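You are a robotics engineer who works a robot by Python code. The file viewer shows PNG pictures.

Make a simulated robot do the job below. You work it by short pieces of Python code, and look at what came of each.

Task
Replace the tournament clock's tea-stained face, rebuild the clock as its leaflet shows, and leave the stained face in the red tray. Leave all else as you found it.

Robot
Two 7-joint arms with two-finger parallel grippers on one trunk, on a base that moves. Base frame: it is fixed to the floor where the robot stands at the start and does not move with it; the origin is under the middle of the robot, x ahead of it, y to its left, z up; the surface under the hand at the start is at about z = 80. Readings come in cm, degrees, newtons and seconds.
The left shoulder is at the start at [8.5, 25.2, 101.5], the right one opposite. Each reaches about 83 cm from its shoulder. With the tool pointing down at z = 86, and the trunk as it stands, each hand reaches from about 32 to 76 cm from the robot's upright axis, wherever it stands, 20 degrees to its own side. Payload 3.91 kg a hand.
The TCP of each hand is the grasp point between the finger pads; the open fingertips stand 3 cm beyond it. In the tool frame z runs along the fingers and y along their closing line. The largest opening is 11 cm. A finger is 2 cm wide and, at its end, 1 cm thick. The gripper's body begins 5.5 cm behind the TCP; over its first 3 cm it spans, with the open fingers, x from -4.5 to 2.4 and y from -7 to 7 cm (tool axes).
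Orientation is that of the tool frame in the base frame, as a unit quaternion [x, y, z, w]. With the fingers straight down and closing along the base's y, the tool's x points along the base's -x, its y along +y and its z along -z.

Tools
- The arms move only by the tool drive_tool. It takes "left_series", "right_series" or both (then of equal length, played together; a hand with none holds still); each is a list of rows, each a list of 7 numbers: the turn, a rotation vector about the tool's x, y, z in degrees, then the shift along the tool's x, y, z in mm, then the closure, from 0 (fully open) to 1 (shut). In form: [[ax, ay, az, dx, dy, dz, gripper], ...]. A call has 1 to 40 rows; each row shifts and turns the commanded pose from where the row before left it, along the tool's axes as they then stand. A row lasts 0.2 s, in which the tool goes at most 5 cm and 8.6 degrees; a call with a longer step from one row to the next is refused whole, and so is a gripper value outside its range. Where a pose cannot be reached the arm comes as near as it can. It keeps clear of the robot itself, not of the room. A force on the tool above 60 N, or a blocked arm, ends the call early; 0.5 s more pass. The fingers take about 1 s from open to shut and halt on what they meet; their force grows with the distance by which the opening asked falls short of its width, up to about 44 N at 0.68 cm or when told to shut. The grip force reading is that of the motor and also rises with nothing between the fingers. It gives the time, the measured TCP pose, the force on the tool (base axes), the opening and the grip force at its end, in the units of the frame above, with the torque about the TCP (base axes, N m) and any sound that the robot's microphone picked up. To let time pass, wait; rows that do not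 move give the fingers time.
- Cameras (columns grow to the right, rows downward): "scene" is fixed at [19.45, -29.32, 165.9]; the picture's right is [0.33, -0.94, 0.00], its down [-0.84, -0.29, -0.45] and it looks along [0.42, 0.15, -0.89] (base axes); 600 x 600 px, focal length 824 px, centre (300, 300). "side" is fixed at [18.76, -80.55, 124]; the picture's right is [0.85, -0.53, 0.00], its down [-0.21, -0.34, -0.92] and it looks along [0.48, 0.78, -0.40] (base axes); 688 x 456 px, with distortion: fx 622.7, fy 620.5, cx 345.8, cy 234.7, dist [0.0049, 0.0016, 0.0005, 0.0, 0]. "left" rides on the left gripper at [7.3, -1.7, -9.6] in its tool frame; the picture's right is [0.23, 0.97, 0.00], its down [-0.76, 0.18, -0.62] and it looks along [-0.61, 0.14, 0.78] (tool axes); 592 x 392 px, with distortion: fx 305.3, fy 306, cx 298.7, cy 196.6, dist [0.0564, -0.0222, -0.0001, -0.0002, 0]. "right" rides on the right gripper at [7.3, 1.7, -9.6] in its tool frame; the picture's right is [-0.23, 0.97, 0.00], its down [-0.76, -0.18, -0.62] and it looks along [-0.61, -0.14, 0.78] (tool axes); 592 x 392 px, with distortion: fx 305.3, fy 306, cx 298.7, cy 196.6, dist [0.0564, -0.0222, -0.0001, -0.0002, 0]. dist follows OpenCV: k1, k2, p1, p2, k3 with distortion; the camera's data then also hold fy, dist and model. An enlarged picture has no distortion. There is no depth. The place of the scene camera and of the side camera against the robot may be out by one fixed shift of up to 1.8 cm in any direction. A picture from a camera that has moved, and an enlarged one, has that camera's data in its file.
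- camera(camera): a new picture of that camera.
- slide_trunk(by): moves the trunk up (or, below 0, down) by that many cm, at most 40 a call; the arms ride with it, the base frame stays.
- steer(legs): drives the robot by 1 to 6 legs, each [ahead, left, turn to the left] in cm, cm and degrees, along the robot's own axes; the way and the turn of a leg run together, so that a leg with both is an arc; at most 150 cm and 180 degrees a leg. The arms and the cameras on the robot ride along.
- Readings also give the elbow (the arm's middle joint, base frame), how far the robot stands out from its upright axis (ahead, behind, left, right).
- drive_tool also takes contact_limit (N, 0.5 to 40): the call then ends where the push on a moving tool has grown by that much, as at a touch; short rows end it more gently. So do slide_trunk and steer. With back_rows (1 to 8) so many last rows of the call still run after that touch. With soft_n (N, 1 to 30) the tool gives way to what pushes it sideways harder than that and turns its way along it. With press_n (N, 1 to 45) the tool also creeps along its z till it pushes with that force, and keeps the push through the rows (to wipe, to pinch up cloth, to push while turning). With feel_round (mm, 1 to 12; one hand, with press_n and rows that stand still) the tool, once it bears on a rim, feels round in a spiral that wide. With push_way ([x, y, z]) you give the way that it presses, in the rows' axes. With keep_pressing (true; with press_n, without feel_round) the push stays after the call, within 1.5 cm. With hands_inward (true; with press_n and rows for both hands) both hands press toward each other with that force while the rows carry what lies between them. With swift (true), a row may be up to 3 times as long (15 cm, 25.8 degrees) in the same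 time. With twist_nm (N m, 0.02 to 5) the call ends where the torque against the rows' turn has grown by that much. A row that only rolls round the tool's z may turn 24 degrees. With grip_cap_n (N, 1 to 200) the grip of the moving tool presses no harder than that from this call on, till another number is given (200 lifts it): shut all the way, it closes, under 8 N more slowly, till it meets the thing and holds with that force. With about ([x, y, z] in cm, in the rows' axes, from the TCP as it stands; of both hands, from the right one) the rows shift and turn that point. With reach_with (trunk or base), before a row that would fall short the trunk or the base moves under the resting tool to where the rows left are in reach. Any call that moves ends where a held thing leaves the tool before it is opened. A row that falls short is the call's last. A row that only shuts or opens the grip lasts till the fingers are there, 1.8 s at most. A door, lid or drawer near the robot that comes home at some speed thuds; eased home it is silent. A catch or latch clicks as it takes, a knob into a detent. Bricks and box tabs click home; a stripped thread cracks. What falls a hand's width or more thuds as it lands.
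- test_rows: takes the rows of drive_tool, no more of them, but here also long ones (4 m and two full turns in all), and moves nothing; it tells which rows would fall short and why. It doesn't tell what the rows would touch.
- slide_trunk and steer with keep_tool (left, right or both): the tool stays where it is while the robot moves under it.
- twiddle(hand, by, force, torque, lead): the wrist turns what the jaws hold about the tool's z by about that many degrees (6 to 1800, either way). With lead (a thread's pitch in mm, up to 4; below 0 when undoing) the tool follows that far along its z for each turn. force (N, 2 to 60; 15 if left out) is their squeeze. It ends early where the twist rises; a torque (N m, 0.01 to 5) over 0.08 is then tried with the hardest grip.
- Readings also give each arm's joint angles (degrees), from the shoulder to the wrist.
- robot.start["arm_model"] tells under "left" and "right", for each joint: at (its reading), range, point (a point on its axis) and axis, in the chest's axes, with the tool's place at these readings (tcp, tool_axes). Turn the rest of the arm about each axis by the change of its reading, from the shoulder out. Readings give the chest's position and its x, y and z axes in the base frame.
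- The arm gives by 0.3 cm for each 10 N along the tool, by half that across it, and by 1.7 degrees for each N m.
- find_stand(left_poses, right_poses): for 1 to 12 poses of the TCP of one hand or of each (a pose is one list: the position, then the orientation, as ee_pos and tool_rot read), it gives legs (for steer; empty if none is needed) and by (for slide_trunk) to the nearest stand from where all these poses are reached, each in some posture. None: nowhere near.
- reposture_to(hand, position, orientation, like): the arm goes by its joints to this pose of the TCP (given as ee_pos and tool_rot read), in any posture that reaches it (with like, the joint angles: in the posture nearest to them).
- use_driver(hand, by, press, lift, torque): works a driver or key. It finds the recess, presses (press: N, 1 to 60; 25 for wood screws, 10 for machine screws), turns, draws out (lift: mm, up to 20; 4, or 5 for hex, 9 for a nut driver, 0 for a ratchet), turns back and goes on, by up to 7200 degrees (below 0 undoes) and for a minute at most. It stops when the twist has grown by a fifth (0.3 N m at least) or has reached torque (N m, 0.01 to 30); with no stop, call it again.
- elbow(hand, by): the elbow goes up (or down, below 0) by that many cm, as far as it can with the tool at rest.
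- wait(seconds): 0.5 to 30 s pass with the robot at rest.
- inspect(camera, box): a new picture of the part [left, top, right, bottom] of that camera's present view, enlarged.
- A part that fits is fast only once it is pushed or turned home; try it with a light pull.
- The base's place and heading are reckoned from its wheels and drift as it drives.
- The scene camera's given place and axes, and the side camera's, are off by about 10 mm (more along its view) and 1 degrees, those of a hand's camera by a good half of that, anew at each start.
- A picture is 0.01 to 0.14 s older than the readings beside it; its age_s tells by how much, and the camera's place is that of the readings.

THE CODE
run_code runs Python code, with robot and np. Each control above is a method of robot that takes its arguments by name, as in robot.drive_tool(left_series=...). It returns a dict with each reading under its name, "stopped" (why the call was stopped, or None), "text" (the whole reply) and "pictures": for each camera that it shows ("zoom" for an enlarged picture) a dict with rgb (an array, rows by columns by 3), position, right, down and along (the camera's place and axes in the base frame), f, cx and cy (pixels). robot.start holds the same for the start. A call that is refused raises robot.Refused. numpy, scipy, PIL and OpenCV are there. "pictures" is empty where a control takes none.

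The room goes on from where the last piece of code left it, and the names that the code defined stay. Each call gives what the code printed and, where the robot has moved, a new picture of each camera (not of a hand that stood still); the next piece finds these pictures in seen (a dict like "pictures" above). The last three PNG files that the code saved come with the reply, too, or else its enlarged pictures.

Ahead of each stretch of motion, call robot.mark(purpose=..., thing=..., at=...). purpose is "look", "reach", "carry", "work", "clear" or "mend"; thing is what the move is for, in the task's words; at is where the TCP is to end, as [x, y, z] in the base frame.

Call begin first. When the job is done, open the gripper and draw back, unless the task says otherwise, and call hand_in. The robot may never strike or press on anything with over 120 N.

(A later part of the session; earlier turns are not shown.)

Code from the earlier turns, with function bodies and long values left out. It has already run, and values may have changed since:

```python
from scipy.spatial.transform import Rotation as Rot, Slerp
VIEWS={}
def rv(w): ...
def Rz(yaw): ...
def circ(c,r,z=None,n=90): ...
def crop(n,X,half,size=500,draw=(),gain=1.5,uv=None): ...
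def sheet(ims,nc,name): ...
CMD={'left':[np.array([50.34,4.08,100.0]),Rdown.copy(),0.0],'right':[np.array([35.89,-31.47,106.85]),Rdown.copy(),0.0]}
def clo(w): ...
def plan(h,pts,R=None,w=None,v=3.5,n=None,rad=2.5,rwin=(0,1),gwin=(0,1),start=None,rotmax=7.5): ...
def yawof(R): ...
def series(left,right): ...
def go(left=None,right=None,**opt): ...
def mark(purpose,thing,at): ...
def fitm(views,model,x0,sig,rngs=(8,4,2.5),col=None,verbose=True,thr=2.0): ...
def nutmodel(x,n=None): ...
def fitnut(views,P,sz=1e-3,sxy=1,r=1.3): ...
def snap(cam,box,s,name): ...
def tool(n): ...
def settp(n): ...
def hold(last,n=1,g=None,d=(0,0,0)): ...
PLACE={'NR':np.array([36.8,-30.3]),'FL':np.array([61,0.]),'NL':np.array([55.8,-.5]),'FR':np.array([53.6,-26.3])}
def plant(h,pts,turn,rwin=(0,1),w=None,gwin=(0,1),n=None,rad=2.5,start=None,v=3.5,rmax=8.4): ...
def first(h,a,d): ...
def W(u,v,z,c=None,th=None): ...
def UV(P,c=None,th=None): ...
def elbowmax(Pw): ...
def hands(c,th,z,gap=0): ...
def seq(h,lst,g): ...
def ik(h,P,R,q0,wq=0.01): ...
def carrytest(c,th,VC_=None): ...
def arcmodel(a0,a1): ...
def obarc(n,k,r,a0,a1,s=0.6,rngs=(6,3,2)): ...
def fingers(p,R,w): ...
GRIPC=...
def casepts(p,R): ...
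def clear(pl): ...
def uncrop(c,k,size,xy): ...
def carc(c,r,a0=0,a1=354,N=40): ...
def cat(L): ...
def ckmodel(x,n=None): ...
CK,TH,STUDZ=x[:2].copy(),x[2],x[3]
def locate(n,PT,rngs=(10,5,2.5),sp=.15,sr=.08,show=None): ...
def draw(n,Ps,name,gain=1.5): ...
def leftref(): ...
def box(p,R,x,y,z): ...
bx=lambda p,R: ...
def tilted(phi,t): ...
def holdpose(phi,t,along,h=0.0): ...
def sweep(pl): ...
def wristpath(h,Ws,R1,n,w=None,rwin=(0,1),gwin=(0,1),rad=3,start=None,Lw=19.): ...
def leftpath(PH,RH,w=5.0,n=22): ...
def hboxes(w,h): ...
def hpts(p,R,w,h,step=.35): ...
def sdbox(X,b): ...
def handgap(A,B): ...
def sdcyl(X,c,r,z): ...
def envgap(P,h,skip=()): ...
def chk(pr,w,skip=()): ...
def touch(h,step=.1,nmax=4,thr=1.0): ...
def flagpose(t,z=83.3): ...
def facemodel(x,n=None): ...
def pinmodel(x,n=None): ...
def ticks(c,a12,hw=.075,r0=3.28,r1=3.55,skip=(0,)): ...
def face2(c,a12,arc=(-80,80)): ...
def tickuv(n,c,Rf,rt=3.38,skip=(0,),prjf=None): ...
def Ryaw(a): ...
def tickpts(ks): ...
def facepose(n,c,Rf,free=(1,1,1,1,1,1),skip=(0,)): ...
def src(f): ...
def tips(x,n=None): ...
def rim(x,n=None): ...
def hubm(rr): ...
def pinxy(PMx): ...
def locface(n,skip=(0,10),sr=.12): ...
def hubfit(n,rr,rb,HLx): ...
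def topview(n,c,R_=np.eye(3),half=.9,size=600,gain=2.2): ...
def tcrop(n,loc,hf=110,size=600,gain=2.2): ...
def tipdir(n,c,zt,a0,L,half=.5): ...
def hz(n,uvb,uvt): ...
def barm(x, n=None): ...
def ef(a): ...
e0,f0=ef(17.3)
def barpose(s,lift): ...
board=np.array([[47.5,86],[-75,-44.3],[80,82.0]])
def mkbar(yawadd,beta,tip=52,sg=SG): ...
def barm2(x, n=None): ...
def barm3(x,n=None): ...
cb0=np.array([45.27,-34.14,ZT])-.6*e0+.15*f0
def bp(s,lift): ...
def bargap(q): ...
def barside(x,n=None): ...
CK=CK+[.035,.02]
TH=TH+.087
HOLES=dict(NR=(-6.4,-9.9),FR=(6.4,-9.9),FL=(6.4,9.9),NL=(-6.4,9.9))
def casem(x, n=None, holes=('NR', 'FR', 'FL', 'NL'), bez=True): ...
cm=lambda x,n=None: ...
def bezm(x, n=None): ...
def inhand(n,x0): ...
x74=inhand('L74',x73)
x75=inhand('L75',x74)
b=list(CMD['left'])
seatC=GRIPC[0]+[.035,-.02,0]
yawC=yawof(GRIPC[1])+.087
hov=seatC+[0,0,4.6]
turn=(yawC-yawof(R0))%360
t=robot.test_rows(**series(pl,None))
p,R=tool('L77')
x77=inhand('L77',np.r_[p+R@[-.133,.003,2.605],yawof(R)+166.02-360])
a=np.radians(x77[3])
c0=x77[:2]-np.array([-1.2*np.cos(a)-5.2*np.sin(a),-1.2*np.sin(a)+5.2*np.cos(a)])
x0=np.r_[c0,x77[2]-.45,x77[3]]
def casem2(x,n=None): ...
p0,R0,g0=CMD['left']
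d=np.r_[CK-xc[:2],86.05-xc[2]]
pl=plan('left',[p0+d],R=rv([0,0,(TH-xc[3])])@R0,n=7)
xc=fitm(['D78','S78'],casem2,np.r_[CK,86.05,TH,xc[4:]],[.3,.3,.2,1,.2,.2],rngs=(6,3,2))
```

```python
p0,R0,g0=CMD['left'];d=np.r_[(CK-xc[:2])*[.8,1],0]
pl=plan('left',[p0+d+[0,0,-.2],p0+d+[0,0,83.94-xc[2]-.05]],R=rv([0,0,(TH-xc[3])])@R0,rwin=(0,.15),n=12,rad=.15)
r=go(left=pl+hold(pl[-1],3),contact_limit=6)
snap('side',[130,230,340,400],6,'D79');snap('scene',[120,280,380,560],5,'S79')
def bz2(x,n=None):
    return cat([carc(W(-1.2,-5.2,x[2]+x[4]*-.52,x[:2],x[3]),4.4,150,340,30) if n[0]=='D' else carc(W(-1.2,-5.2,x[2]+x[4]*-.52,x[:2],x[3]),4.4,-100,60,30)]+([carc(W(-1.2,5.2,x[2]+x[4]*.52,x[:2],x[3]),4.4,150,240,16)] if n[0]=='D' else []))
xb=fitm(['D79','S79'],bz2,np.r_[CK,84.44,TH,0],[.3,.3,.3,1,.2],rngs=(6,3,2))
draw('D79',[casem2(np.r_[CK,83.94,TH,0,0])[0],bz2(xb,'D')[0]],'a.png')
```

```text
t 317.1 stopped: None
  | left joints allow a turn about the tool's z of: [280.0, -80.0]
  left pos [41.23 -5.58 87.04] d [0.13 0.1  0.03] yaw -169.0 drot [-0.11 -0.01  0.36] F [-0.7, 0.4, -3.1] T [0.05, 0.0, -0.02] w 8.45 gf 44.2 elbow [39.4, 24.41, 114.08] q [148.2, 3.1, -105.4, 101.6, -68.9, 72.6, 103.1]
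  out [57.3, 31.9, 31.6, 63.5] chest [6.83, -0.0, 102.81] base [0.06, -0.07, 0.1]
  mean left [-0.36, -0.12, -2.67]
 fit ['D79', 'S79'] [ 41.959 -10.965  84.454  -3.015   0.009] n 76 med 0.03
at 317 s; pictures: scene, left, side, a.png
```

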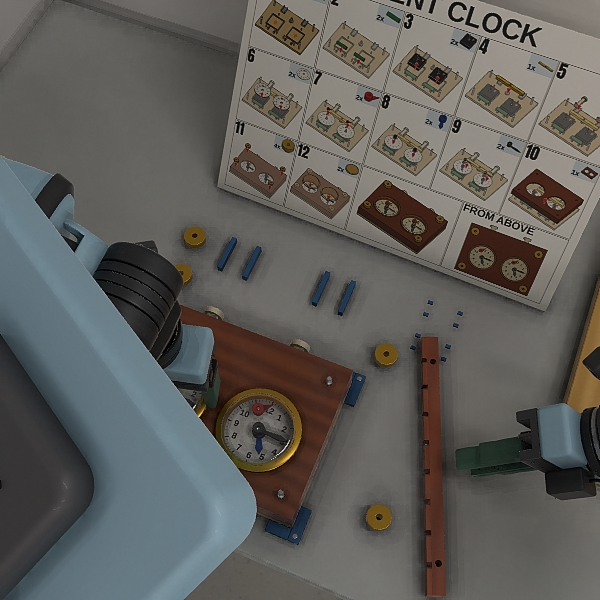

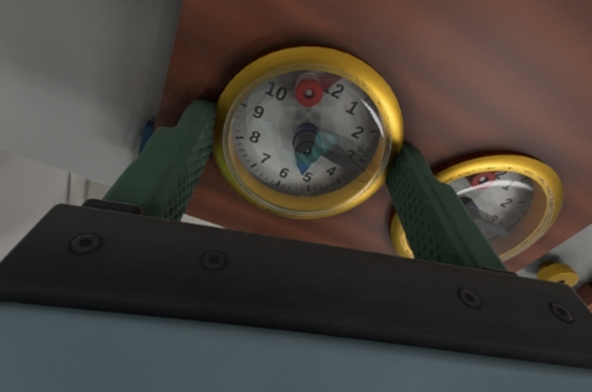

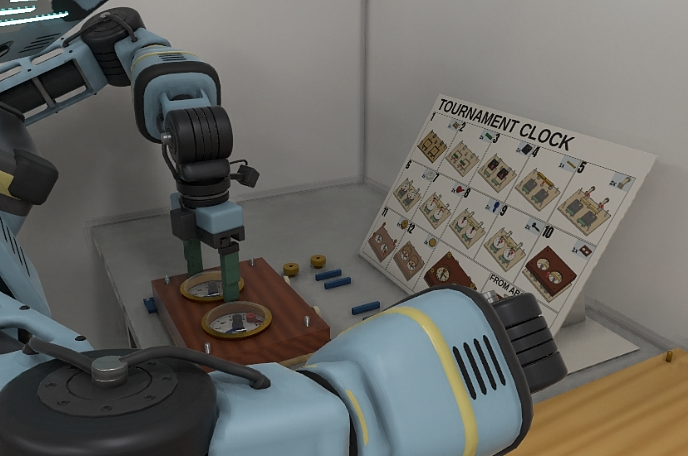

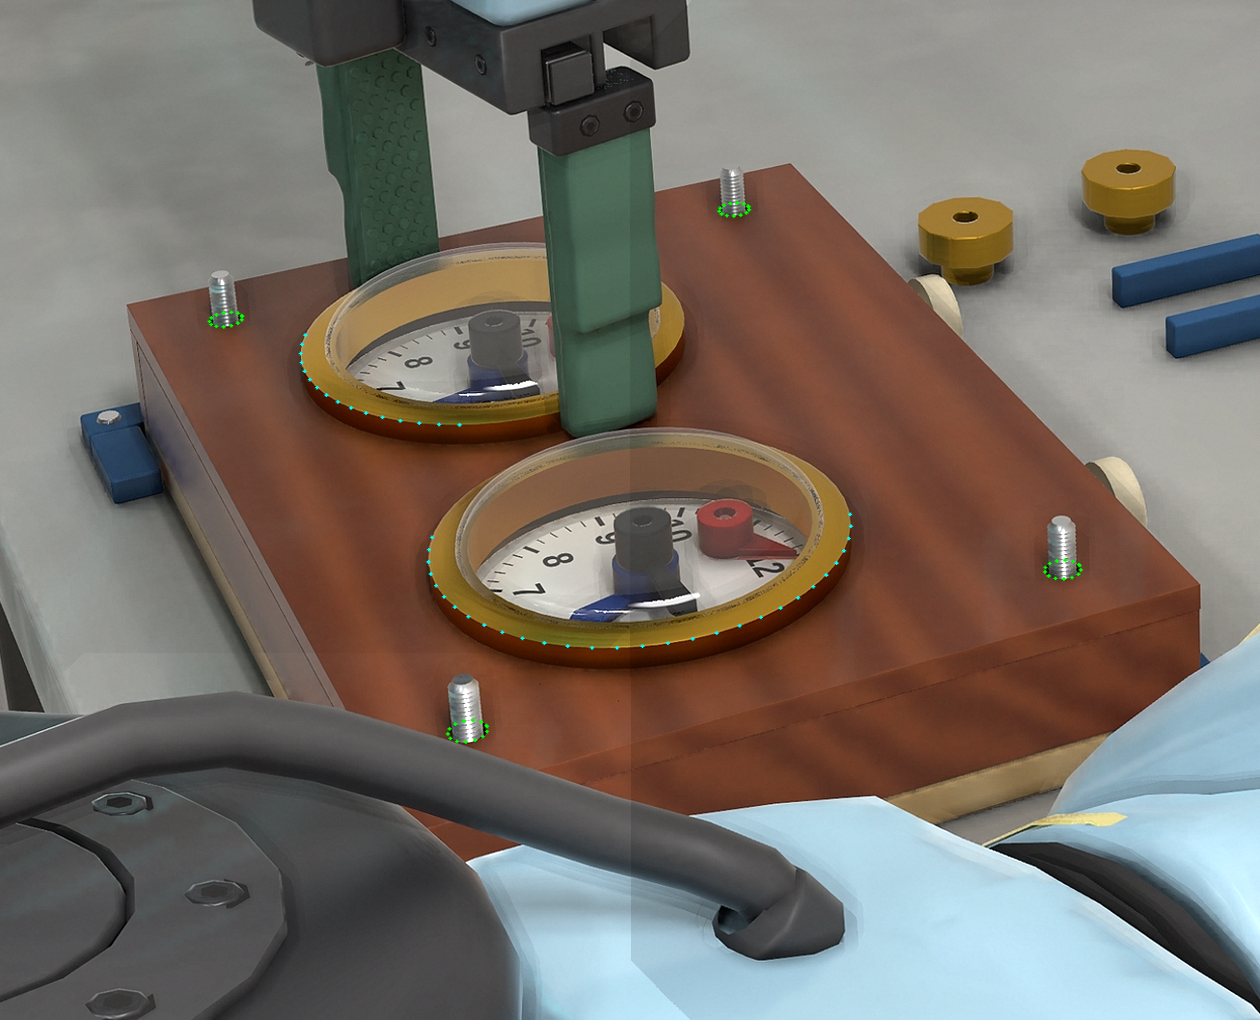

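```python
b=list(CMD['left'])
r=go(left=hold(b,1,d=(0,0,-.12))+hold(b,3,d=(0,0,-.26)))
snap('side',[130,230,340,400],6,'D80');snap('scene',[120,280,380,560],5,'S80')
xb=fitm(['D80','S80'],bz2,np.r_[CK,84.44,TH,0],[.3,.3,.3,1,.2],rngs=(6,3,2))
NUT={}
for k,vs in (('FL',['D72','S72']),('NL',['D72','S72']),('FR',['D61','S63']),('NR',['D61','S63'])):
    if k in('FR','NR'):
        snap('scene',[350,330,420,540],6,'S81') if 'S81' not in VIEWS else None; vs=['D61','S81']
    NUT[k]=fitnut(vs,np.r_[PLACE[k],81.68],sz=.2)
sheet([crop('S72' if k[1]=='L' else 'S81',NUT[k][:3],110,450,draw=[nutmodel(NUT[k])[0]],gain=1.6) for k in NUT],4,'a.png')
for n in ('R1','L1','R2','L2','L3','R3','R4','L6','R6','R7','R8','L9'):
    v=VIEWS[n];h=v['cam'];print(n,np.round(v['cmd'][0],2) if 'cmd' in v else None,round(yawof(v['cmd'][1]),1) if 'cmd' in v else None,np.round(tool(n)[0],2),v['state'][h+'_joint angles'],v['state'][h+'_gripper_width'],v['rgb'].shape)
```

```text
t 318.0 stopped: None
  | left joints allow a turn about the tool's z of: [280.0, -80.0]
  left pos [41.2  -5.59 87.04] d [0.1  0.09 0.29] yaw -168.9 drot [-0.11 -0.01  0.47] F [0.8, 0.3, 4.7] T [0.11, 0.0, 0.02] w 8.45 gf 44.1 elbow [39.68, 24.21, 114.11] q [148.2, 3.1, -105.4, 101.6, -69.0, 72.6, 103.2]
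  out [57.3, 31.9, 31.6, 63.5] chest [6.8, 0.01, 102.81] base [0.06, -0.07, 0.1]
  mean left [0.01, 0.47, 4.53]
 fit ['D80', 'S80'] [ 41.933 -10.969  84.451  -2.942   0.007] n 76 med 0.02
 nut ['D72', 'S72'] [ 60.967  -0.117  81.647 -10.604   1.305] c 0.75
 nut ['D72', 'S72'] [55.781 -0.54  81.618  1.7    1.301] c 0.82
 nut ['D61', 'S81'] [ 53.989 -25.882  81.597   3.918   1.298] c 0.60
 nut ['D61', 'S81'] [ 36.748 -30.305  81.629   4.728   1.297] c 0.60
R1 [ 35.04 -20.42  91.5 ] -48.2 [ 35.1  -20.42  91.5 ] [4.2, 136.9, 44.8, 138.1, -59.4, 64.3, -60.6] 4.19 (1040, 1568, 3)
L1 [48.89 -1.39 91.5 ] -18.2 [48.94 -1.35 91.52] [133.8, 10.5, -85.2, 90.9, -81.4, 96.3, -117.1] 4.21 (1000, 1440, 3)
R2 [ 34.93 -20.47  87.91] -48.2 [ 34.97 -20.44  87.89] [-1.0, 137.6, 42.9, 140.2, -66.9, 60.2, -56.5] 3.99 (880, 1568, 3)
L2 [48.8  -1.44 87.83] -18.2 [48.85 -1.44 87.82] [130.6, 10.8, -87.5, 92.6, -84.5, 93.4, -116.2] 3.35 (800, 1160, 3)
L3 [48.8  -1.44 87.98] -108.2 [48.84 -1.46 87.95] [140.1, 10.1, -99.5, 92.3, -75.2, 83.1, 152.0] 2.34 (780, 1680, 3)
R3 [ 34.93 -20.47  88.02] 41.8 [ 34.94 -20.49  87.92] [-12.5, 131.0, 55.4, 140.3, -72.1, 70.2, -142.0] 2.5 (930, 1386, 3)
R4 [ 34.97 -20.47  88.32] 41.8 [ 35.06 -20.45  88.26] [-25.2, 126.6, 71.1, 140.2, -74.6, 80.4, -139.3] 2.48 (800, 680, 3)
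L6 [36.03 -0.69 87.85] 71.8 [36.04 -0.72 87.79] [132.6, 12.9, -87.1, 118.1, -81.6, 90.6, -2.8] 3.55 (600, 1746, 3)
R6 [ 47.72 -21.16  87.85] -138.2 [ 47.75 -21.09  87.69] [-23.0, 136.7, 59.2, 114.1, -71.2, 74.5, 20.0] 3.62 (900, 1656, 3)
R7 [ 42. -38. 102.] -3.1 [ 42.12 -38.04 101.93] [-13.9, 109.5, 77.7, 111.3, -67.1, 109.6, -133.6] 9.55 (640, 640, 3)
R8 [ 33. -19.  97.] -3.1 [ 32.95 -18.99  97.07] [8.3, 135.7, 53.9, 137.1, -50.1, 72.1, -104.9] 9.55 (1160, 1448, 3)
L9 [41.01 -5.68 88.4 ] -169.1 [40.89 -5.69 88.42] [137.5, 4.8, -92.7, 101.5, -78.2, 86.3, 106.8] 9.55 (840, 1356, 3)
at 318 s; pictures: scene, side, a.png
```

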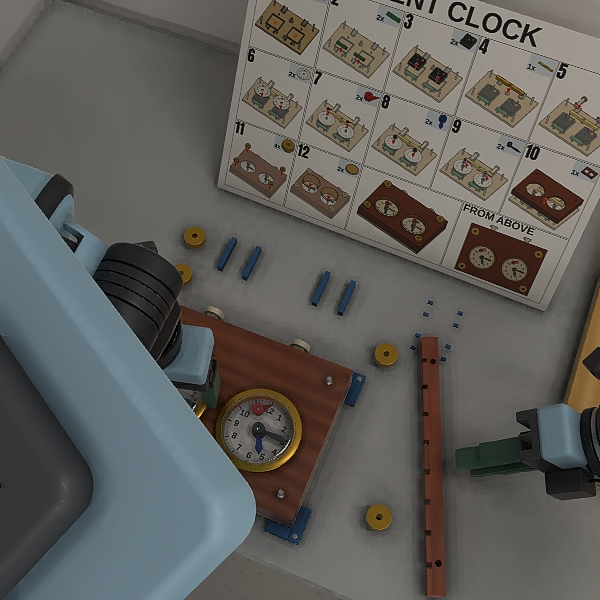

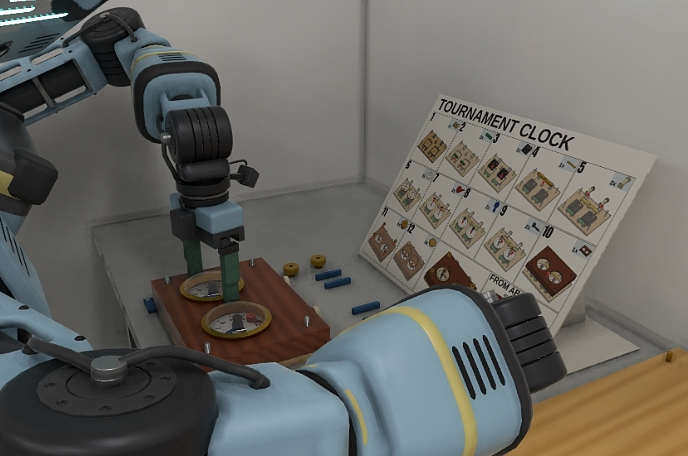

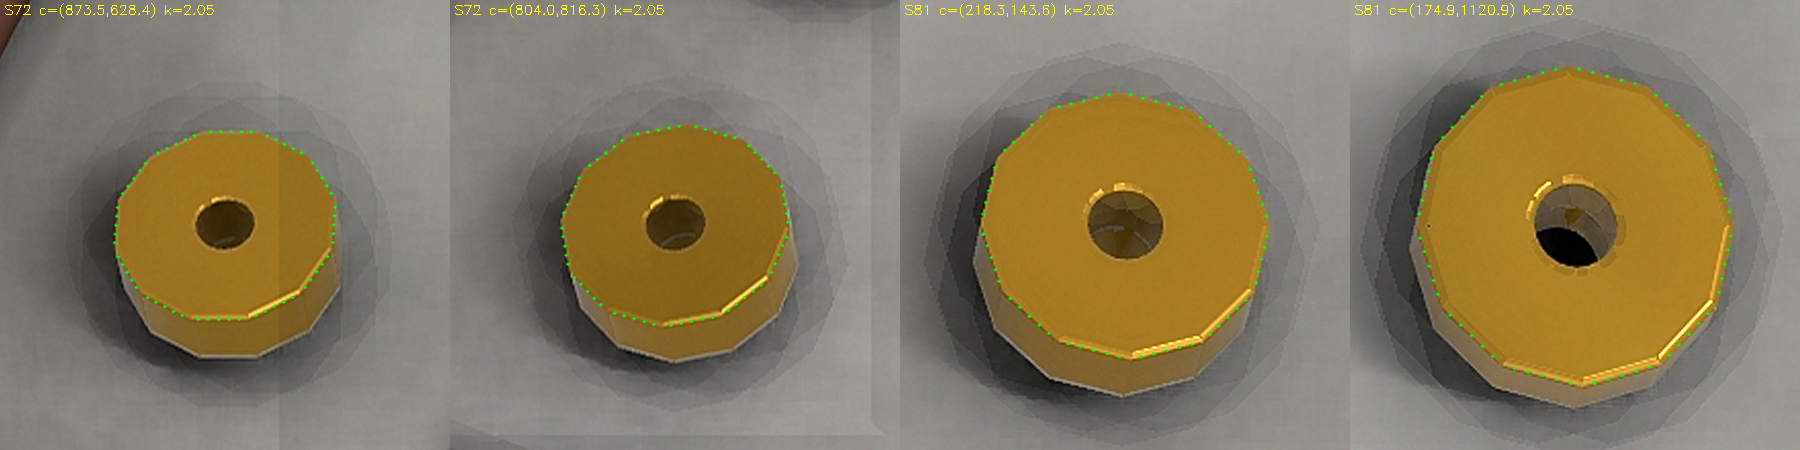

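```python
def turnpath(h,pts,yaw1,turn,n,w=None,rad=2.5,rwin=(0,1),gwin=(0,1),twin=(0,.5),start=None):
    """path that also rights a tilted hand; the yaw goes by 'turn' to yaw1"""
    p0,R0,g0=start or CMD[h]
    ps=plan(h,pts,w=w,gwin=gwin,n=n,rad=rad,start=(p0,R0,g0))
    Rb=Rz(yaw1-turn);tv=Rot.from_matrix(R0@Rb.T).as_rotvec(degrees=True)
    def prof(win):
        i0,i1=int(round(win[0]*n)),int(round(win[1]*n));wt=np.zeros(n);wt[i0:i1]=1;wt[i0]=wt[i1-1]=.5;return np.cumsum(wt)/wt.sum()
    out=[(p,rv(tv*(1-b))@Rz(yaw1-turn+turn*a),g) for (p,_,g),a,b in zip(ps,prof(rwin),prof(twin))]
    Rs=[R0]+[q[1] for q in out];print(h,'max step deg %.1f'%max(np.degrees(Rot.from_matrix(Rs[i+1]@Rs[i].T).magnitude()) for i in range(n)))
    return out
def env2(q,h,skip=()):
    X=hpts(q[0],q[1],11*(1-q[2]),h);a=np.radians(TH);d=X[:,:2]-CK;U=np.c_[d[:,0]*np.cos(a)+d[:,1]*np.sin(a),-d[:,0]*np.sin(a)+d[:,1]*np.cos(a),X[:,2]]
    Xb=(X-cb0)@np.stack([e0,f0,[0,0,1]],1)
    E=dict(case=sdbox(U,np.array([[-8.3,8.7],[-11.8,11.8],[80,83.94]])),bezR=sdcyl(U,(-1.2,-5.2),4.4,84.44),bezL=sdcyl(U,(-1.2,5.2),4.4,84.44),glR=sdcyl(U,(-1.2,-5.2),3.8,85.0),glL=sdcyl(U,(-1.2,5.2),3.8,85.0),
      plung=sdbox(U,np.array([[5,10.6],[-6.3,6.3],[80,83.6]])),table=X[:,2]-80.1,bar=sdbox(Xb,np.array([[-14,14],[-1,1.2],[0,1.7]])),board=sdbox(X,board),
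      rails=sdbox(X,np.array([[57,63.5],[-20,-4.5],[80,81]])),leaf=np.where(X[:,1]<1,(68.6+.055*X[:,1]+.55*(X[:,2]-80.1)-X[:,0])*.876,np.hypot(np.maximum((68.6+.55*(X[:,2]-80.1)-X[:,0])*.876,0),X[:,1]-1)))
    for k,(u,v) in HOLES.items(): E['s'+k]=sdcyl(U,(u,v),1.3,85.65) if k in DONE else sdcyl(U,(u,v),.3,STUDZ)
    for k,c in NUT.items():
        if k not in DONE: E['n'+k]=sdcyl(X,c[:2],1.3,81.7)
    E={k:v.min() for k,v in E.items() if k not in skip};k=min(E,key=E.get);return k,round(float(E[k]),2)
DONE=set()
b=list(CMD['left']);opL=hold(b,1,d=(0,0,.2))+hold(b,1,d=(0,0,.2),g=clo(9.4))
NZ=83.9
PL=np.r_[NUT['FL'][:2],NZ]-[.03,.05,0];PR=np.r_[NUT['NR'][:2],NZ]-[-.13,-.06,0]
p0=opL[-1][0]
plL=turnpath('left',[np.r_[p0[:2],89.8],np.r_[PL[:2],89.8],PL],259.4,259.4-yawof(b[1])%360,18,w=3.7,rad=[2,3],rwin=(.2,.85),gwin=(.12,.6),start=opL[-1])
p0=CMD['right'][0]
plR=turnpath('right',[[42,-35.5,88.8],np.r_[PR[:2],88],PR],-55.3,107.5,18,w=3.7,rad=[4,3],rwin=(0,.95),gwin=(.1,.6),twin=(0,.75))
for a_,b_ in zip(plL,plR): print(np.round(a_[0],1),env2(a_,'left'),round(elbowmax(a_[0])[1],1),np.round(b_[0],1),env2(b_,'right'),handgap(a_,b_)[0])
t=robot.test_rows(**series(opL+plL,hold(CMD['right'],2)+plR));print(t['text'])
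```

```text
left max step deg 6.9
right max step deg 7.7
[41.1 -5.7 87.2] ('case', 0.25) 25.2 [ 44.9 -38.9  85.9] ('table', 2.28) 23.63
[41.1 -5.7 87.9] ('bezL', 0.53) 25.2 [ 44.7 -38.7  86.1] ('table', 2.39) 23.42
[41.3 -5.6 88.9] ('glL', 1.28) 25.3 [ 44.4 -38.3  86.4] ('bar', 2.44) 23.19
[42.4 -5.3 89.7] ('glL', 1.89) 25.5 [ 43.9 -37.7  86.9] ('bar', 2.46) 23.07
[44.1 -4.9 89.8] ('glL', 2.02) 25.9 [ 43.3 -37.1  87.3] ('bar', 2.51) 23.42
[45.9 -4.3 89.8] ('glL', 2.34) 26.2 [ 42.7 -36.3  87.8] ('bar', 2.57) 22.73
[48.  -3.8 89.8] ('sFL', 2.38) 26.4 [ 41.9 -35.5  88.2] ('bar', 2.74) 20.59
[50.1 -3.2 89.8] ('sFL', 1.74) 26.5 [ 41.1 -34.6  88.4] ('bar', 3.03) 18.9
[52.3 -2.6 89.8] ('sFL', 1.74) 26.3 [ 40.2 -33.6  88.5] ('bar', 3.22) 18.8
[54.5 -2.  89.8] ('case', 2.89) 26.1 [ 39.3 -32.7  88.4] ('bar', 3.28) 19.27
[56.6 -1.4 89.8] ('case', 3.78) 25.6 [ 38.4 -31.8  88.2] ('nNR', 3.52) 20.98
[58.7 -0.8 89.8] ('nFL', 5.06) 24.9 [ 37.6 -31.   87.6] ('nNR', 2.95) 21.75
[60.3 -0.3 88.9] ('nFL', 4.23) 24.3 [ 37.1 -30.5  86.8] ('nNR', 2.12) 22.48
[60.9 -0.2 87.4] ('nFL', 2.71) 24.1 [ 36.9 -30.3  85.9] ('nNR', 1.24) 23.31
[60.9 -0.2 85.9] ('nFL', 1.34) 24.2 [ 36.9 -30.2  85.1] ('nNR', 0.55) 24.23
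[60.9 -0.2 84.8] ('nFL', 0.55) 24.2 [ 36.9 -30.2  84.4] ('nNR', 0.42) 24.84
[60.9 -0.2 84.1] ('nFL', 0.54) 24.3 [ 36.9 -30.2  84. ] ('nNR', 0.42) 25.05
[60.9 -0.2 83.9] ('nFL', 0.54) 24.3 [ 36.9 -30.2  83.9] ('nNR', 0.42) 25.05
every row is in reach
at 318 s; pictures: scene, side
```

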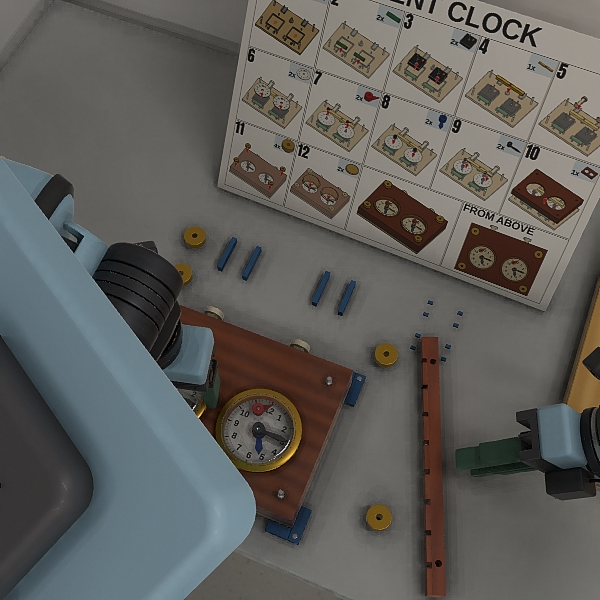

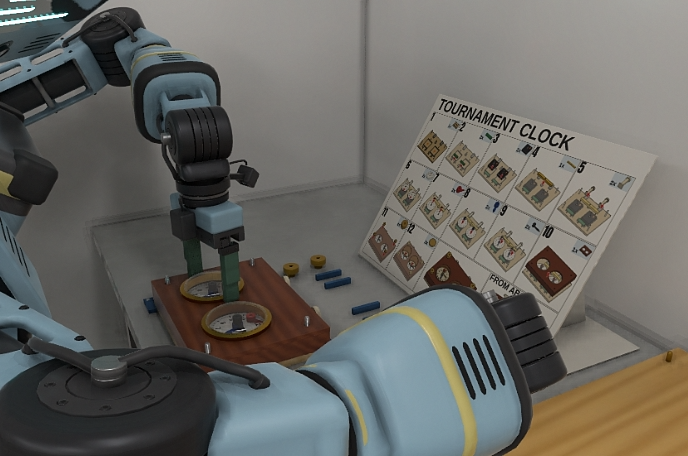

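```python
mark('clear','clock case',opL[-1][0])
r=go(left=opL,grip_cap_n=200)
mark('reach','brass nuts',PR)
r=go(left=plL+hold(plL[-1],2),right=plR+hold(plR[-1],2),grip_cap_n=200)
def nutin(h,name,c,a0,zfree=False):
    snap(h,[230,70,380,220],5,name);settp(name);p,R=tool(name)
    x=fitm([name],nutmodel,[*c,a0,1.3],[1,1,.5 if zfree else 1e-3,100,1e-3],rngs=(25,12,6,3),verbose=False)
    rel=(x[:3]-p)@R;da=(x[3]-yawof(R)+15)%30-15
    print(' ',h,'nut',np.round(x,3),'in tool',np.round(rel,3),'flat off %.1f'%da);return x,rel,da
xL,relL,daL=nutin('left','L82',NUT['FL'][:3]*[1,1,0]+[0,0,81.63],NUT['FL'][3])
xR,relR,daR=nutin('right','R82',NUT['NR'][:3]*[1,1,0]+[0,0,81.63],NUT['NR'][3])
sheet([crop('L82',xL[:3],300,700,draw=[nutmodel(xL)[0]],gain=1.6),crop('R82',xR[:3],300,700,draw=[nutmodel(xR)[0]],gain=1.8)],2,'a.png')
```

```text
t 318.7 stopped: None
  | left joints allow a turn about the tool's z of: [280.0, -80.0]
  left pos [41.19 -5.6  87.  ] d [0.09 0.08 0.05] yaw -169.3 drot [ 0.   -0.    0.01] F [0.5, 0.1, 1.8] T [0.06, 0.02, 0.02] w 9.43 gf 0.1 elbow [39.68, 24.21, 114.11] q [148.1, 3.0, -105.3, 101.6, -69.0, 72.7, 102.8]
  out [57.3, 31.9, 31.6, 63.5] chest [6.81, -0.0, 102.81] base [0.06, -0.07, 0.1]
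t 322.8 stopped: None
  | left joints allow a turn about the tool's z of: [300.0, -40.0]
  | right joints allow a turn about the tool's z of: [230.0, -110.0]
  left pos [60.9  -0.15 83.81] d [-0.04  0.02 -0.09] yaw -100.7 drot [ 0.16 -0.01 -0.11] F [-0.7, -0.6, -0.3] T [0.01, 0.01, 0.0] w 3.7 gf 0.0 elbow [40.74, 22.46, 109.45] q [140.2, -0.3, -117.2, 60.5, -62.5, 75.4, 132.9]
  right pos [ 36.89 -30.26  84.08] d [ 0.01 -0.02  0.18] yaw -55.5 drot [-0.15 -0.05 -0.24] F [-0.2, 1.3, -0.2] T [-0.02, 0.01, 0.02] w 3.7 gf 0.0 elbow [20.37, -56.14, 105.81] q [-32.9, 107.0, 67.9, 137.6, -86.2, 85.0, -61.3]
  out [66.9, 31.8, 31.7, 63.1] chest [6.81, 0.03, 103.01] base [0.06, -0.07, 0.1]
  mean left [0.01, 0.31, -0.19]
  mean right [-0.54, -0.16, -0.08]
L82 cam-cmd [ 0.124 -0.086 -0.109] [ 0.15  -0.109 -0.038] ee-cmd [-0.037  0.017 -0.09 ]
  left nut [ 61.005  -0.072  81.63  -19.033   1.3  ] in tool [0.094 0.067 2.225] flat off -8.4
R82 cam-cmd [-0.19   0.015 -0.007] [-0.135  0.065 -0.159] ee-cmd [ 0.012 -0.015  0.18 ]
  right nut [ 36.851 -30.301  81.63    4.41    1.3  ] in tool [-0.017 -0.051  2.36 ] flat off -0.1
at 323 s; pictures: scene, right, left, side, a.png
```

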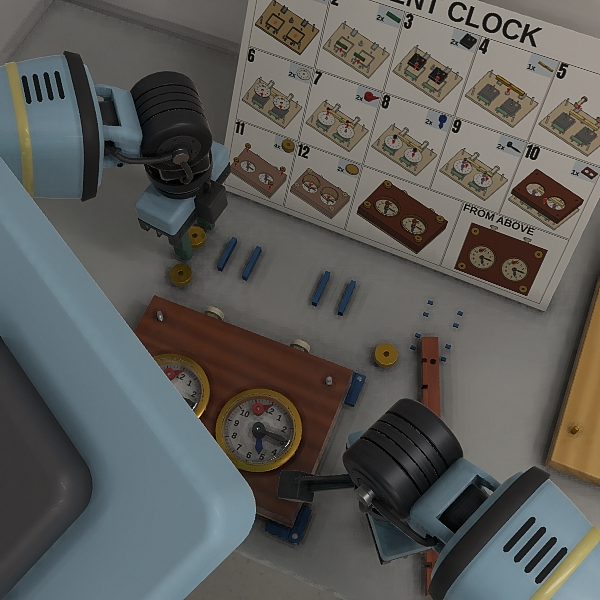

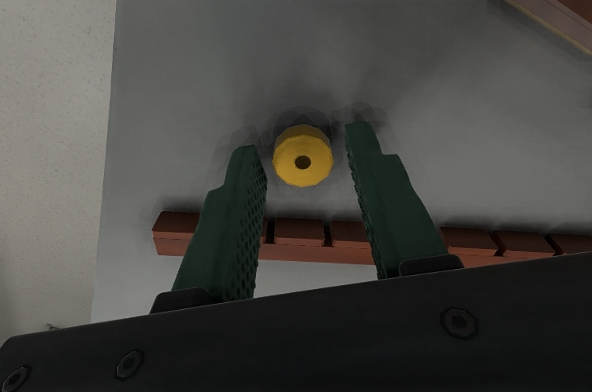

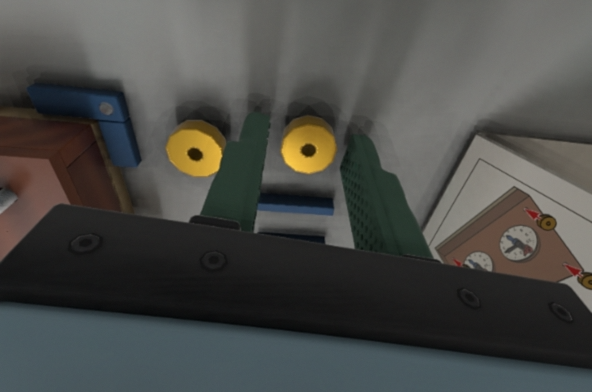

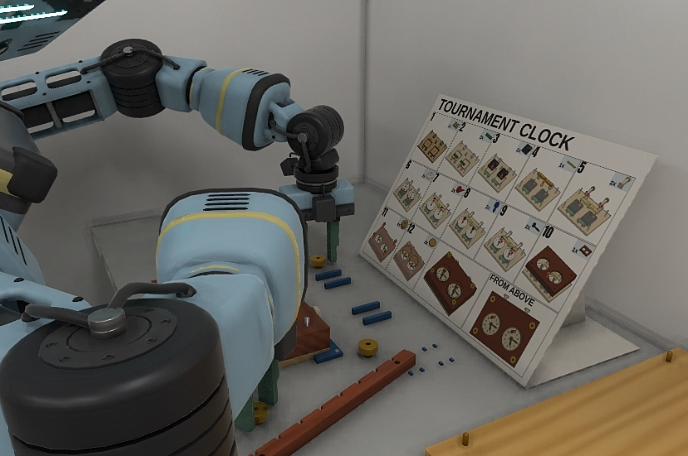

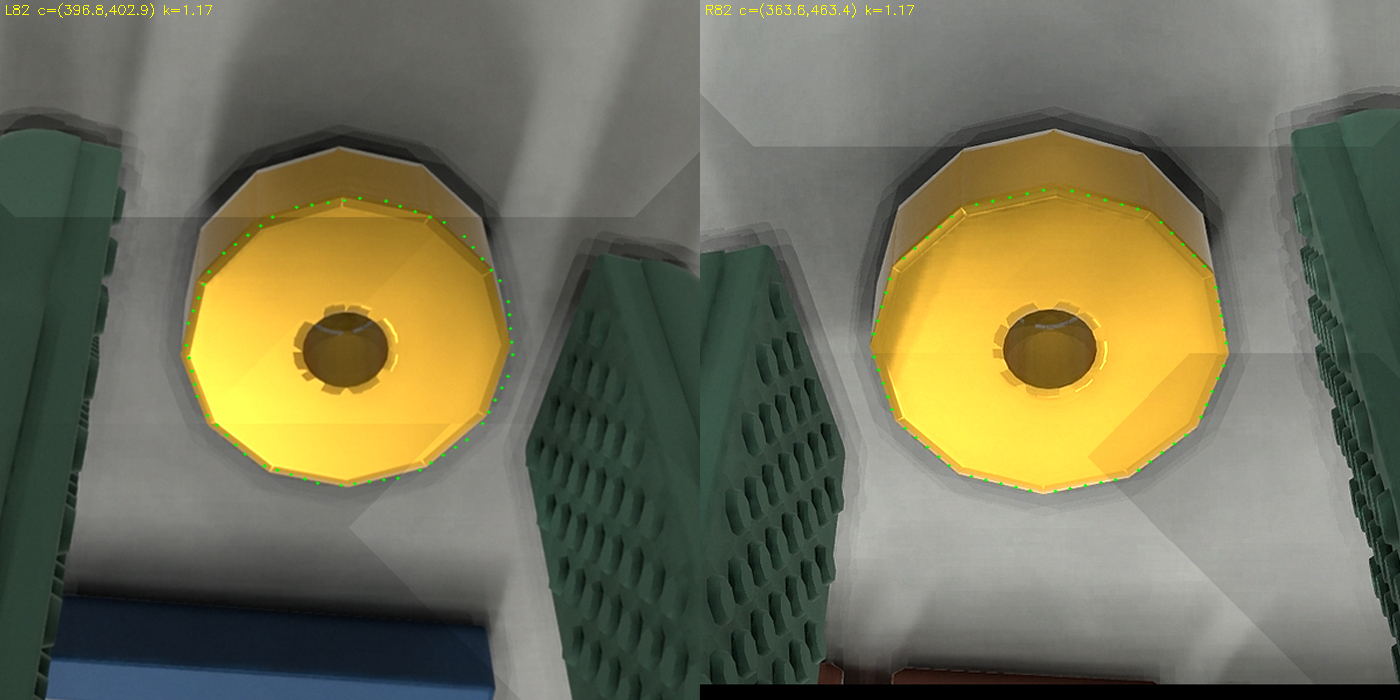

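```python
def nutm2(x,n=None):
    P,T=nutmodel(np.r_[x[:4],1.3]);return cat([(P,T),carc(np.r_[x[:2],x[2]+.06],.365,N=30)])
def nutfit(name,c,a0,sz=.06):
    p,R=tool(name)
    x=fitm([name],lambda x,n=None:carc(np.r_[x,c[2]+.06],.365,N=30),c[:2],[1,1],rngs=(25,12,5),verbose=False)
    x=fitm([name],nutm2,[*x,c[2],a0],[.2,.2,sz,3],rngs=(5,3,2))
    rel=(x[:3]-p)@R;da=(x[3]-yawof(R)+15)%30-15
    print(' ',name,'in tool',np.round(rel,3),'flat off %.1f'%da);return x,rel,da
xL,relL,daL=nutfit('L82',xL[:3],NUT['FL'][3]);xR,relR,daR=nutfit('R82',xR[:3],NUT['NR'][3])
sheet([crop('L82',xL[:3],200,600,draw=[nutm2(xL)[0]],gain=1.5),crop('R82',xR[:3],200,600,draw=[nutm2(xR)[0]],gain=1.7)],2,'a.png')
```

```text
fit ['L82'] [ 60.96   -0.071  81.628 -10.196] n 79 med 0.50
  L82 in tool [0.087 0.023 2.227] flat off 0.5
 fit ['R82'] [ 36.841 -30.279  81.664   4.51 ] n 77 med 0.13
  R82 in tool [ 0.007 -0.047  2.326] flat off 0.0
at 323 s; pictures: a.png
```

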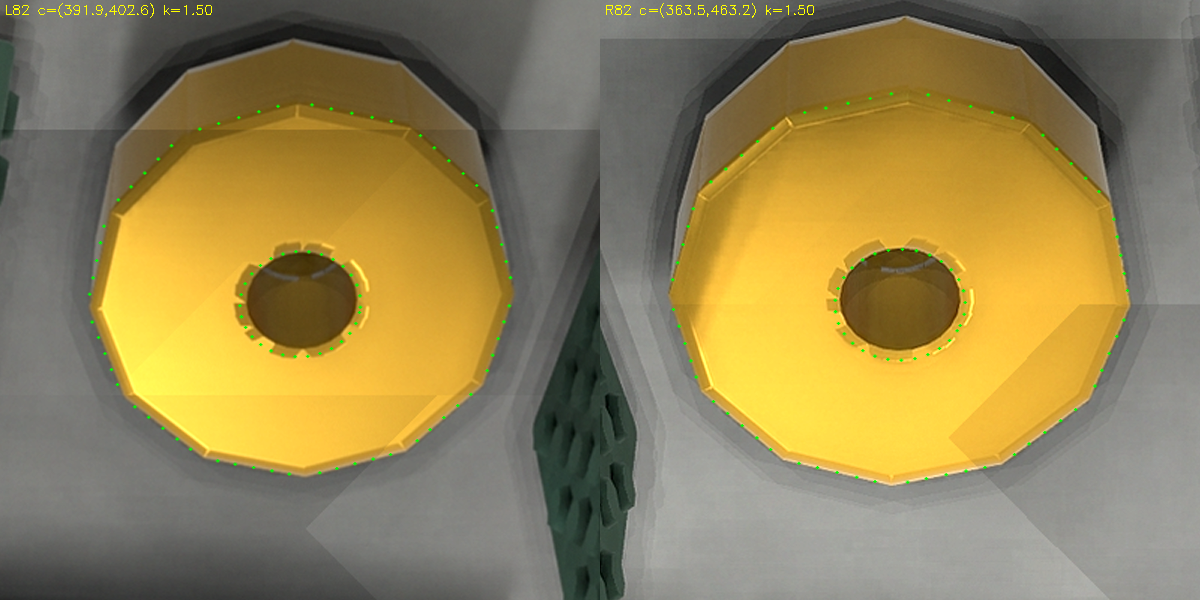

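```python
bL=list(CMD['left']);bR=list(CMD['right'])
dL=bL[1]@np.r_[relL[:2],0];dR=bR[1]@np.r_[relR[:2],0]+[0,0,-.06]
r=go(left=hold(bL,1,d=dL,g=clo(3.2))+hold(bL,2,d=dL,g=1.0),right=hold(bR,1,d=dR,g=clo(3.2))+hold(bR,2,d=dR,g=1.0),grip_cap_n=30)
def nutm2(x,n=None):
    P,T=nutmodel(np.r_[x[:4],1.29]);return cat([(P,T),carc(np.r_[x[:2],x[2]+.06],.335,N=30)])
snap('left',[250,90,370,210],5,'L83');settp('L83');snap('right',[250,90,370,210],5,'R83');settp('R83')
xL,relL,daL=nutfit('L83',xL[:3],xL[3]);xR,relR,daR=nutfit('R83',xR[:3],xR[3])
sheet([crop('L83',xL[:3],220,500,draw=[nutm2(xL)[0]],gain=1.5),crop('R83',xR[:3],220,500,draw=[nutm2(xR)[0]],gain=1.7)],2,'a.png')
# hover: nut bottom 0.35 above the stud tip
HZ=STUDZ+.35+3.9
SL=np.r_[W(6.4,9.9,0)[:2],HZ]-[.04,.03,0];SR=np.r_[W(-6.4,-9.9,0)[:2],HZ]-[-.06,-.04,0]
p0=CMD['left'][0];plL=turnpath('left',[np.r_[p0[:2],90.4],np.r_[SL[:2],90.4],SL],255,255-259.4,17,rad=[3,.9],rwin=(.2,.85))
p0=CMD['right'][0];plR=turnpath('right',[np.r_[p0[:2],90.4],np.r_[SR[:2],90.4],SR],58,58+55.3,17,rad=[3,.9],rwin=(.12,1))
for a_,b_ in zip(plL,plR): print(np.round(a_[0],1),env2((a_[0],a_[1],clo(2.5)),'left',skip=('nFL',)),np.round(b_[0],1),env2((b_[0],b_[1],clo(2.5)),'right',skip=('nNR',)),handgap(a_,b_)[0])
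t=robot.test_rows(**series(plL,plR));print(t['text'])
```

```text
t 324.1 stopped: None
  | left joints allow a turn about the tool's z of: [300.0, -40.0]
  | right joints allow a turn about the tool's z of: [230.0, -110.0]
  left pos [60.91  0.03 84.03] d [-0.07  0.12  0.13] yaw -100.7 drot [ 0.07 -0.09 -0.11] F [0.0, 0.4, 0.3] T [0.01, 0.0, 0.03] w 2.5 gf 27.6 elbow [40.87, 22.64, 109.45] q [140.2, -0.1, -117.2, 60.5, -62.5, 75.4, 132.8]
  right pos [ 36.72 -30.18  83.86] d [-0.12  0.09  0.02] yaw -55.5 drot [-0.15 -0.05 -0.24] F [0.9, -0.6, 0.8] T [-0.01, 0.0, 0.0] w 2.41 gf 26.7 elbow [20.12, -56.44, 105.64] q [-32.9, 106.9, 67.7, 137.7, -86.4, 84.9, -61.3]
  out [66.9, 31.8, 31.7, 63.1] chest [6.81, 0.03, 103.01] base [0.06, -0.07, 0.1]
  mean left [-0.42, 0.25, -0.05]
  mean right [0.03, 0.17, 0.15]
L83 cam-cmd [-0.012  0.054 -0.131] [ 0.161 -0.063 -0.042] ee-cmd [-0.066  0.116  0.13 ]
R83 cam-cmd [-0.068 -0.159 -0.105] [-0.059  0.038 -0.116] ee-cmd [-0.116  0.086  0.02 ]
 fit ['L83'] [60.929 -0.141 81.569 -8.65 ] n 82 med 0.45
  L83 in tool [-0.119  0.005  2.396] flat off 2.0
 fit ['R83'] [ 36.763 -30.196  81.703   3.793] n 74 med 0.34
  R83 in tool [0.034 0.006 2.147] flat off -0.7
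left max step deg 0.4
right max step deg 8.1
[61.  -0.1 84.1] ('table', 0.98) [ 36.8 -30.3  84. ] ('table', 0.9) 25.18
[61.  -0.1 84.6] ('table', 1.5) [ 36.8 -30.3  84.5] ('table', 1.35) 25.18
[61.  -0.1 85.4] ('nNL', 1.66) [ 36.8 -30.3  85.2] ('table', 2.06) 25.47
[61.  -0.1 86.5] ('nNL', 2.31) [ 36.8 -30.3  86.1] ('table', 2.99) 25.98
[61.  -0.1 87.7] ('nNL', 3.35) [ 36.8 -30.3  87.2] ('bar', 3.67) 26.24
[60.6 -0.1 89.1] ('nNL', 4.51) [ 36.8 -30.2  88.4] ('bar', 4.57) 25.8
[59.6 -0.2 90.1] ('nNL', 5.4) [ 36.7 -29.6  89.6] ('case', 5.33) 24.3
[58.  -0.4 90.4] ('case', 5.6) [ 36.5 -28.4  90.3] ('case', 4.86) 21.95
[56.4 -0.6 90.4] ('case', 4.46) [ 36.3 -27.   90.4] ('case', 4.14) 19.52
[54.9 -0.8 90.4] ('case', 3.68) [ 36.  -25.6  90.4] ('sNR', 3.49) 17.26
[53.4 -0.9 90.4] ('sFL', 2.86) [ 35.8 -24.3  90.4] ('sNR', 2.62) 15.25
[52.  -1.1 90.4] ('sFL', 2.29) [ 35.6 -23.1  90.4] ('sNR', 2.26) 13.54
[50.7 -1.2 90.4] ('sFL', 2.26) [ 35.4 -22.   90.4] ('sNR', 2.26) 12.22
[49.7 -1.4 90.4] ('sFL', 2.27) [ 35.2 -21.1  90.4] ('sNR', 2.27) 11.33
[49.  -1.4 90.1] ('sFL', 2.11) [ 35.1 -20.6  90. ] ('sNR', 2.05) 11.11
[48.9 -1.5 89.6] ('sFL', 1.71) [ 35.1 -20.5  89.5] ('sNR', 1.69) 11.54
[48.9 -1.5 89.4] ('sFL', 1.56) [ 35.1 -20.5  89.4] ('sNR', 1.56) 11.72
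every row is in reach
at 324 s; pictures: scene, right, left, side, a.png
```

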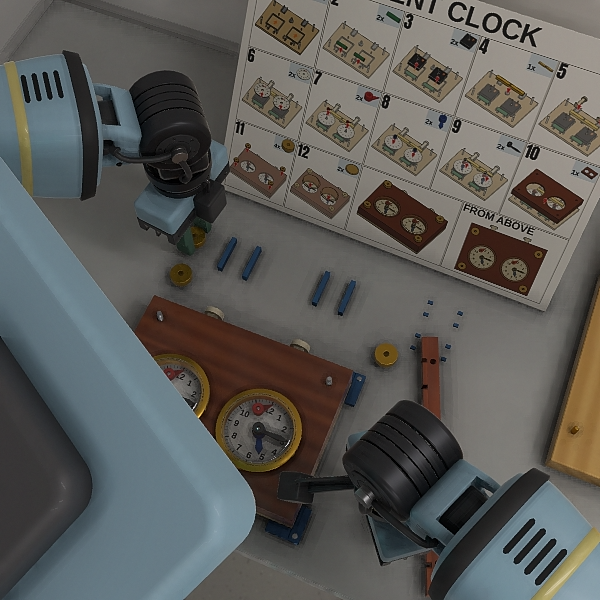

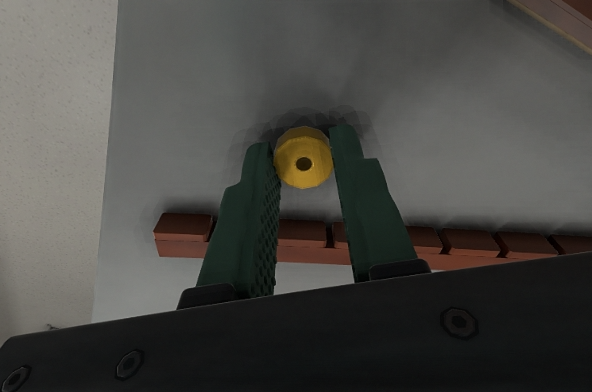

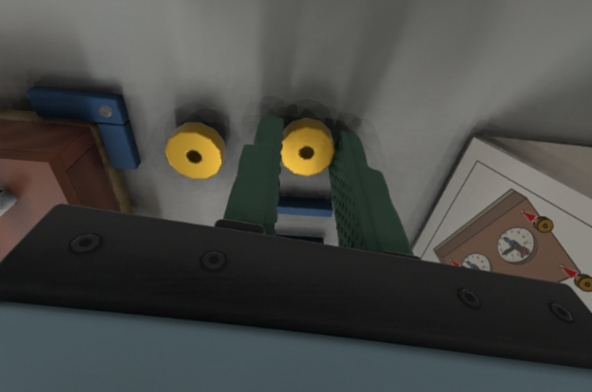

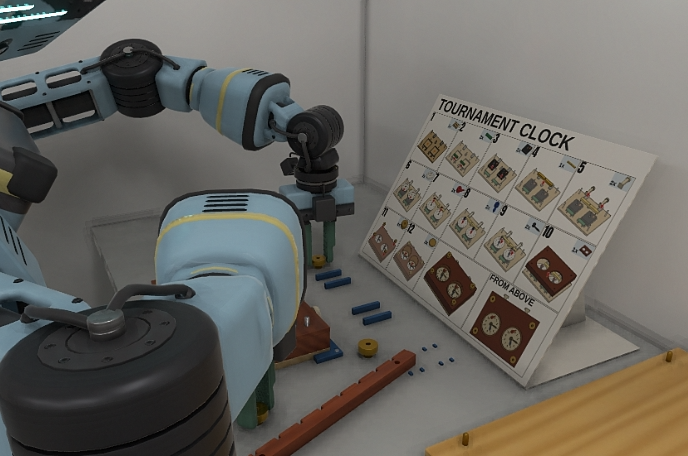

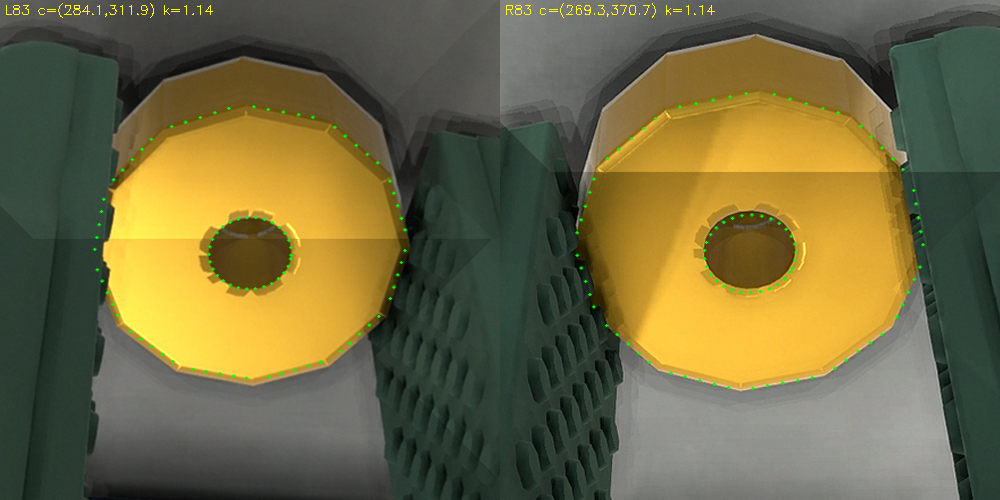

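```python
mark('carry','brass nuts',SR-[0,0,1.2])
r=go(left=plL+hold(plL[-1],2),right=plR+hold(plR[-1],2))
snap('left',[170,0,480,240],4,'L84');settp('L84');snap('right',[130,0,480,240],4,'R84');settp('R84')
snap('side',[130,230,340,400],6,'D84');snap('scene',[120,280,380,560],5,'S84')
ims=[]
for h,k,n,rel in(('left','FL','L84',relL),('right','NR','R84',relR)):
    p,R=tool(n);c=p+R@np.array([0,0,2.25]);s=W(*HOLES[k],STUDZ)
    dr=[circ(c,1.3,n=24),circ(c-[0,0,1.65],.65,n=24),circ(s,.2,n=12),circ(s,.38,z=83.94,n=16)]
    ims+=[crop(n,s,330,600,draw=dr,gain=1.6),crop('D84',s+[0,0,.5],130,600,draw=dr,gain=1.6),crop('S84',s+[0,0,.5],130,600,draw=dr,gain=1.6)]
sheet(ims,3,'a.png')
```

```text
t 328.1 stopped: None
  | left joints allow a turn about the tool's z of: [320.0, -30.0]
  | right joints allow a turn about the tool's z of: [340.0, -20.0]
  left pos [48.85 -1.49 89.34] d [-0.   -0.04 -0.05] yaw -105.0 drot [-0.02 -0.16 -0.02] F [-0.6, 0.9, -1.3] T [0.0, 0.01, 0.02] w 2.5 gf 27.2 elbow [38.29, 25.92, 117.08] q [153.8, 6.4, -114.4, 92.0, -60.1, 70.8, 149.1]
  right pos [ 35.07 -20.53  89.45] d [-0.04 -0.06  0.06] yaw 57.7 drot [ 0.1   0.06 -0.26] F [0.6, -0.4, -0.1] T [-0.01, 0.0, 0.0] w 2.34 gf 23.7 elbow [28.56, -50.48, 109.48] q [-32.5, 125.3, 80.3, 139.7, -74.7, 86.0, -154.5]
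  out [54.8, 31.8, 32.8, 57.4] chest [6.81, 0.03, 103.03] base [0.06, -0.07, 0.1]
  mean left [0.38, -0.1, -0.74]
  mean right [0.03, 0.17, -0.74]
L84 cam-cmd [-0.002 -0.002 -0.185] [-0.03  -0.085 -0.03 ] ee-cmd [-0.005 -0.035 -0.049]
R84 cam-cmd [-0.177 -0.124 -0.024] [-0.066 -0.005 -0.222] ee-cmd [-0.038 -0.063  0.061]
at 328 s; pictures: scene, right, left, side, a.png
```

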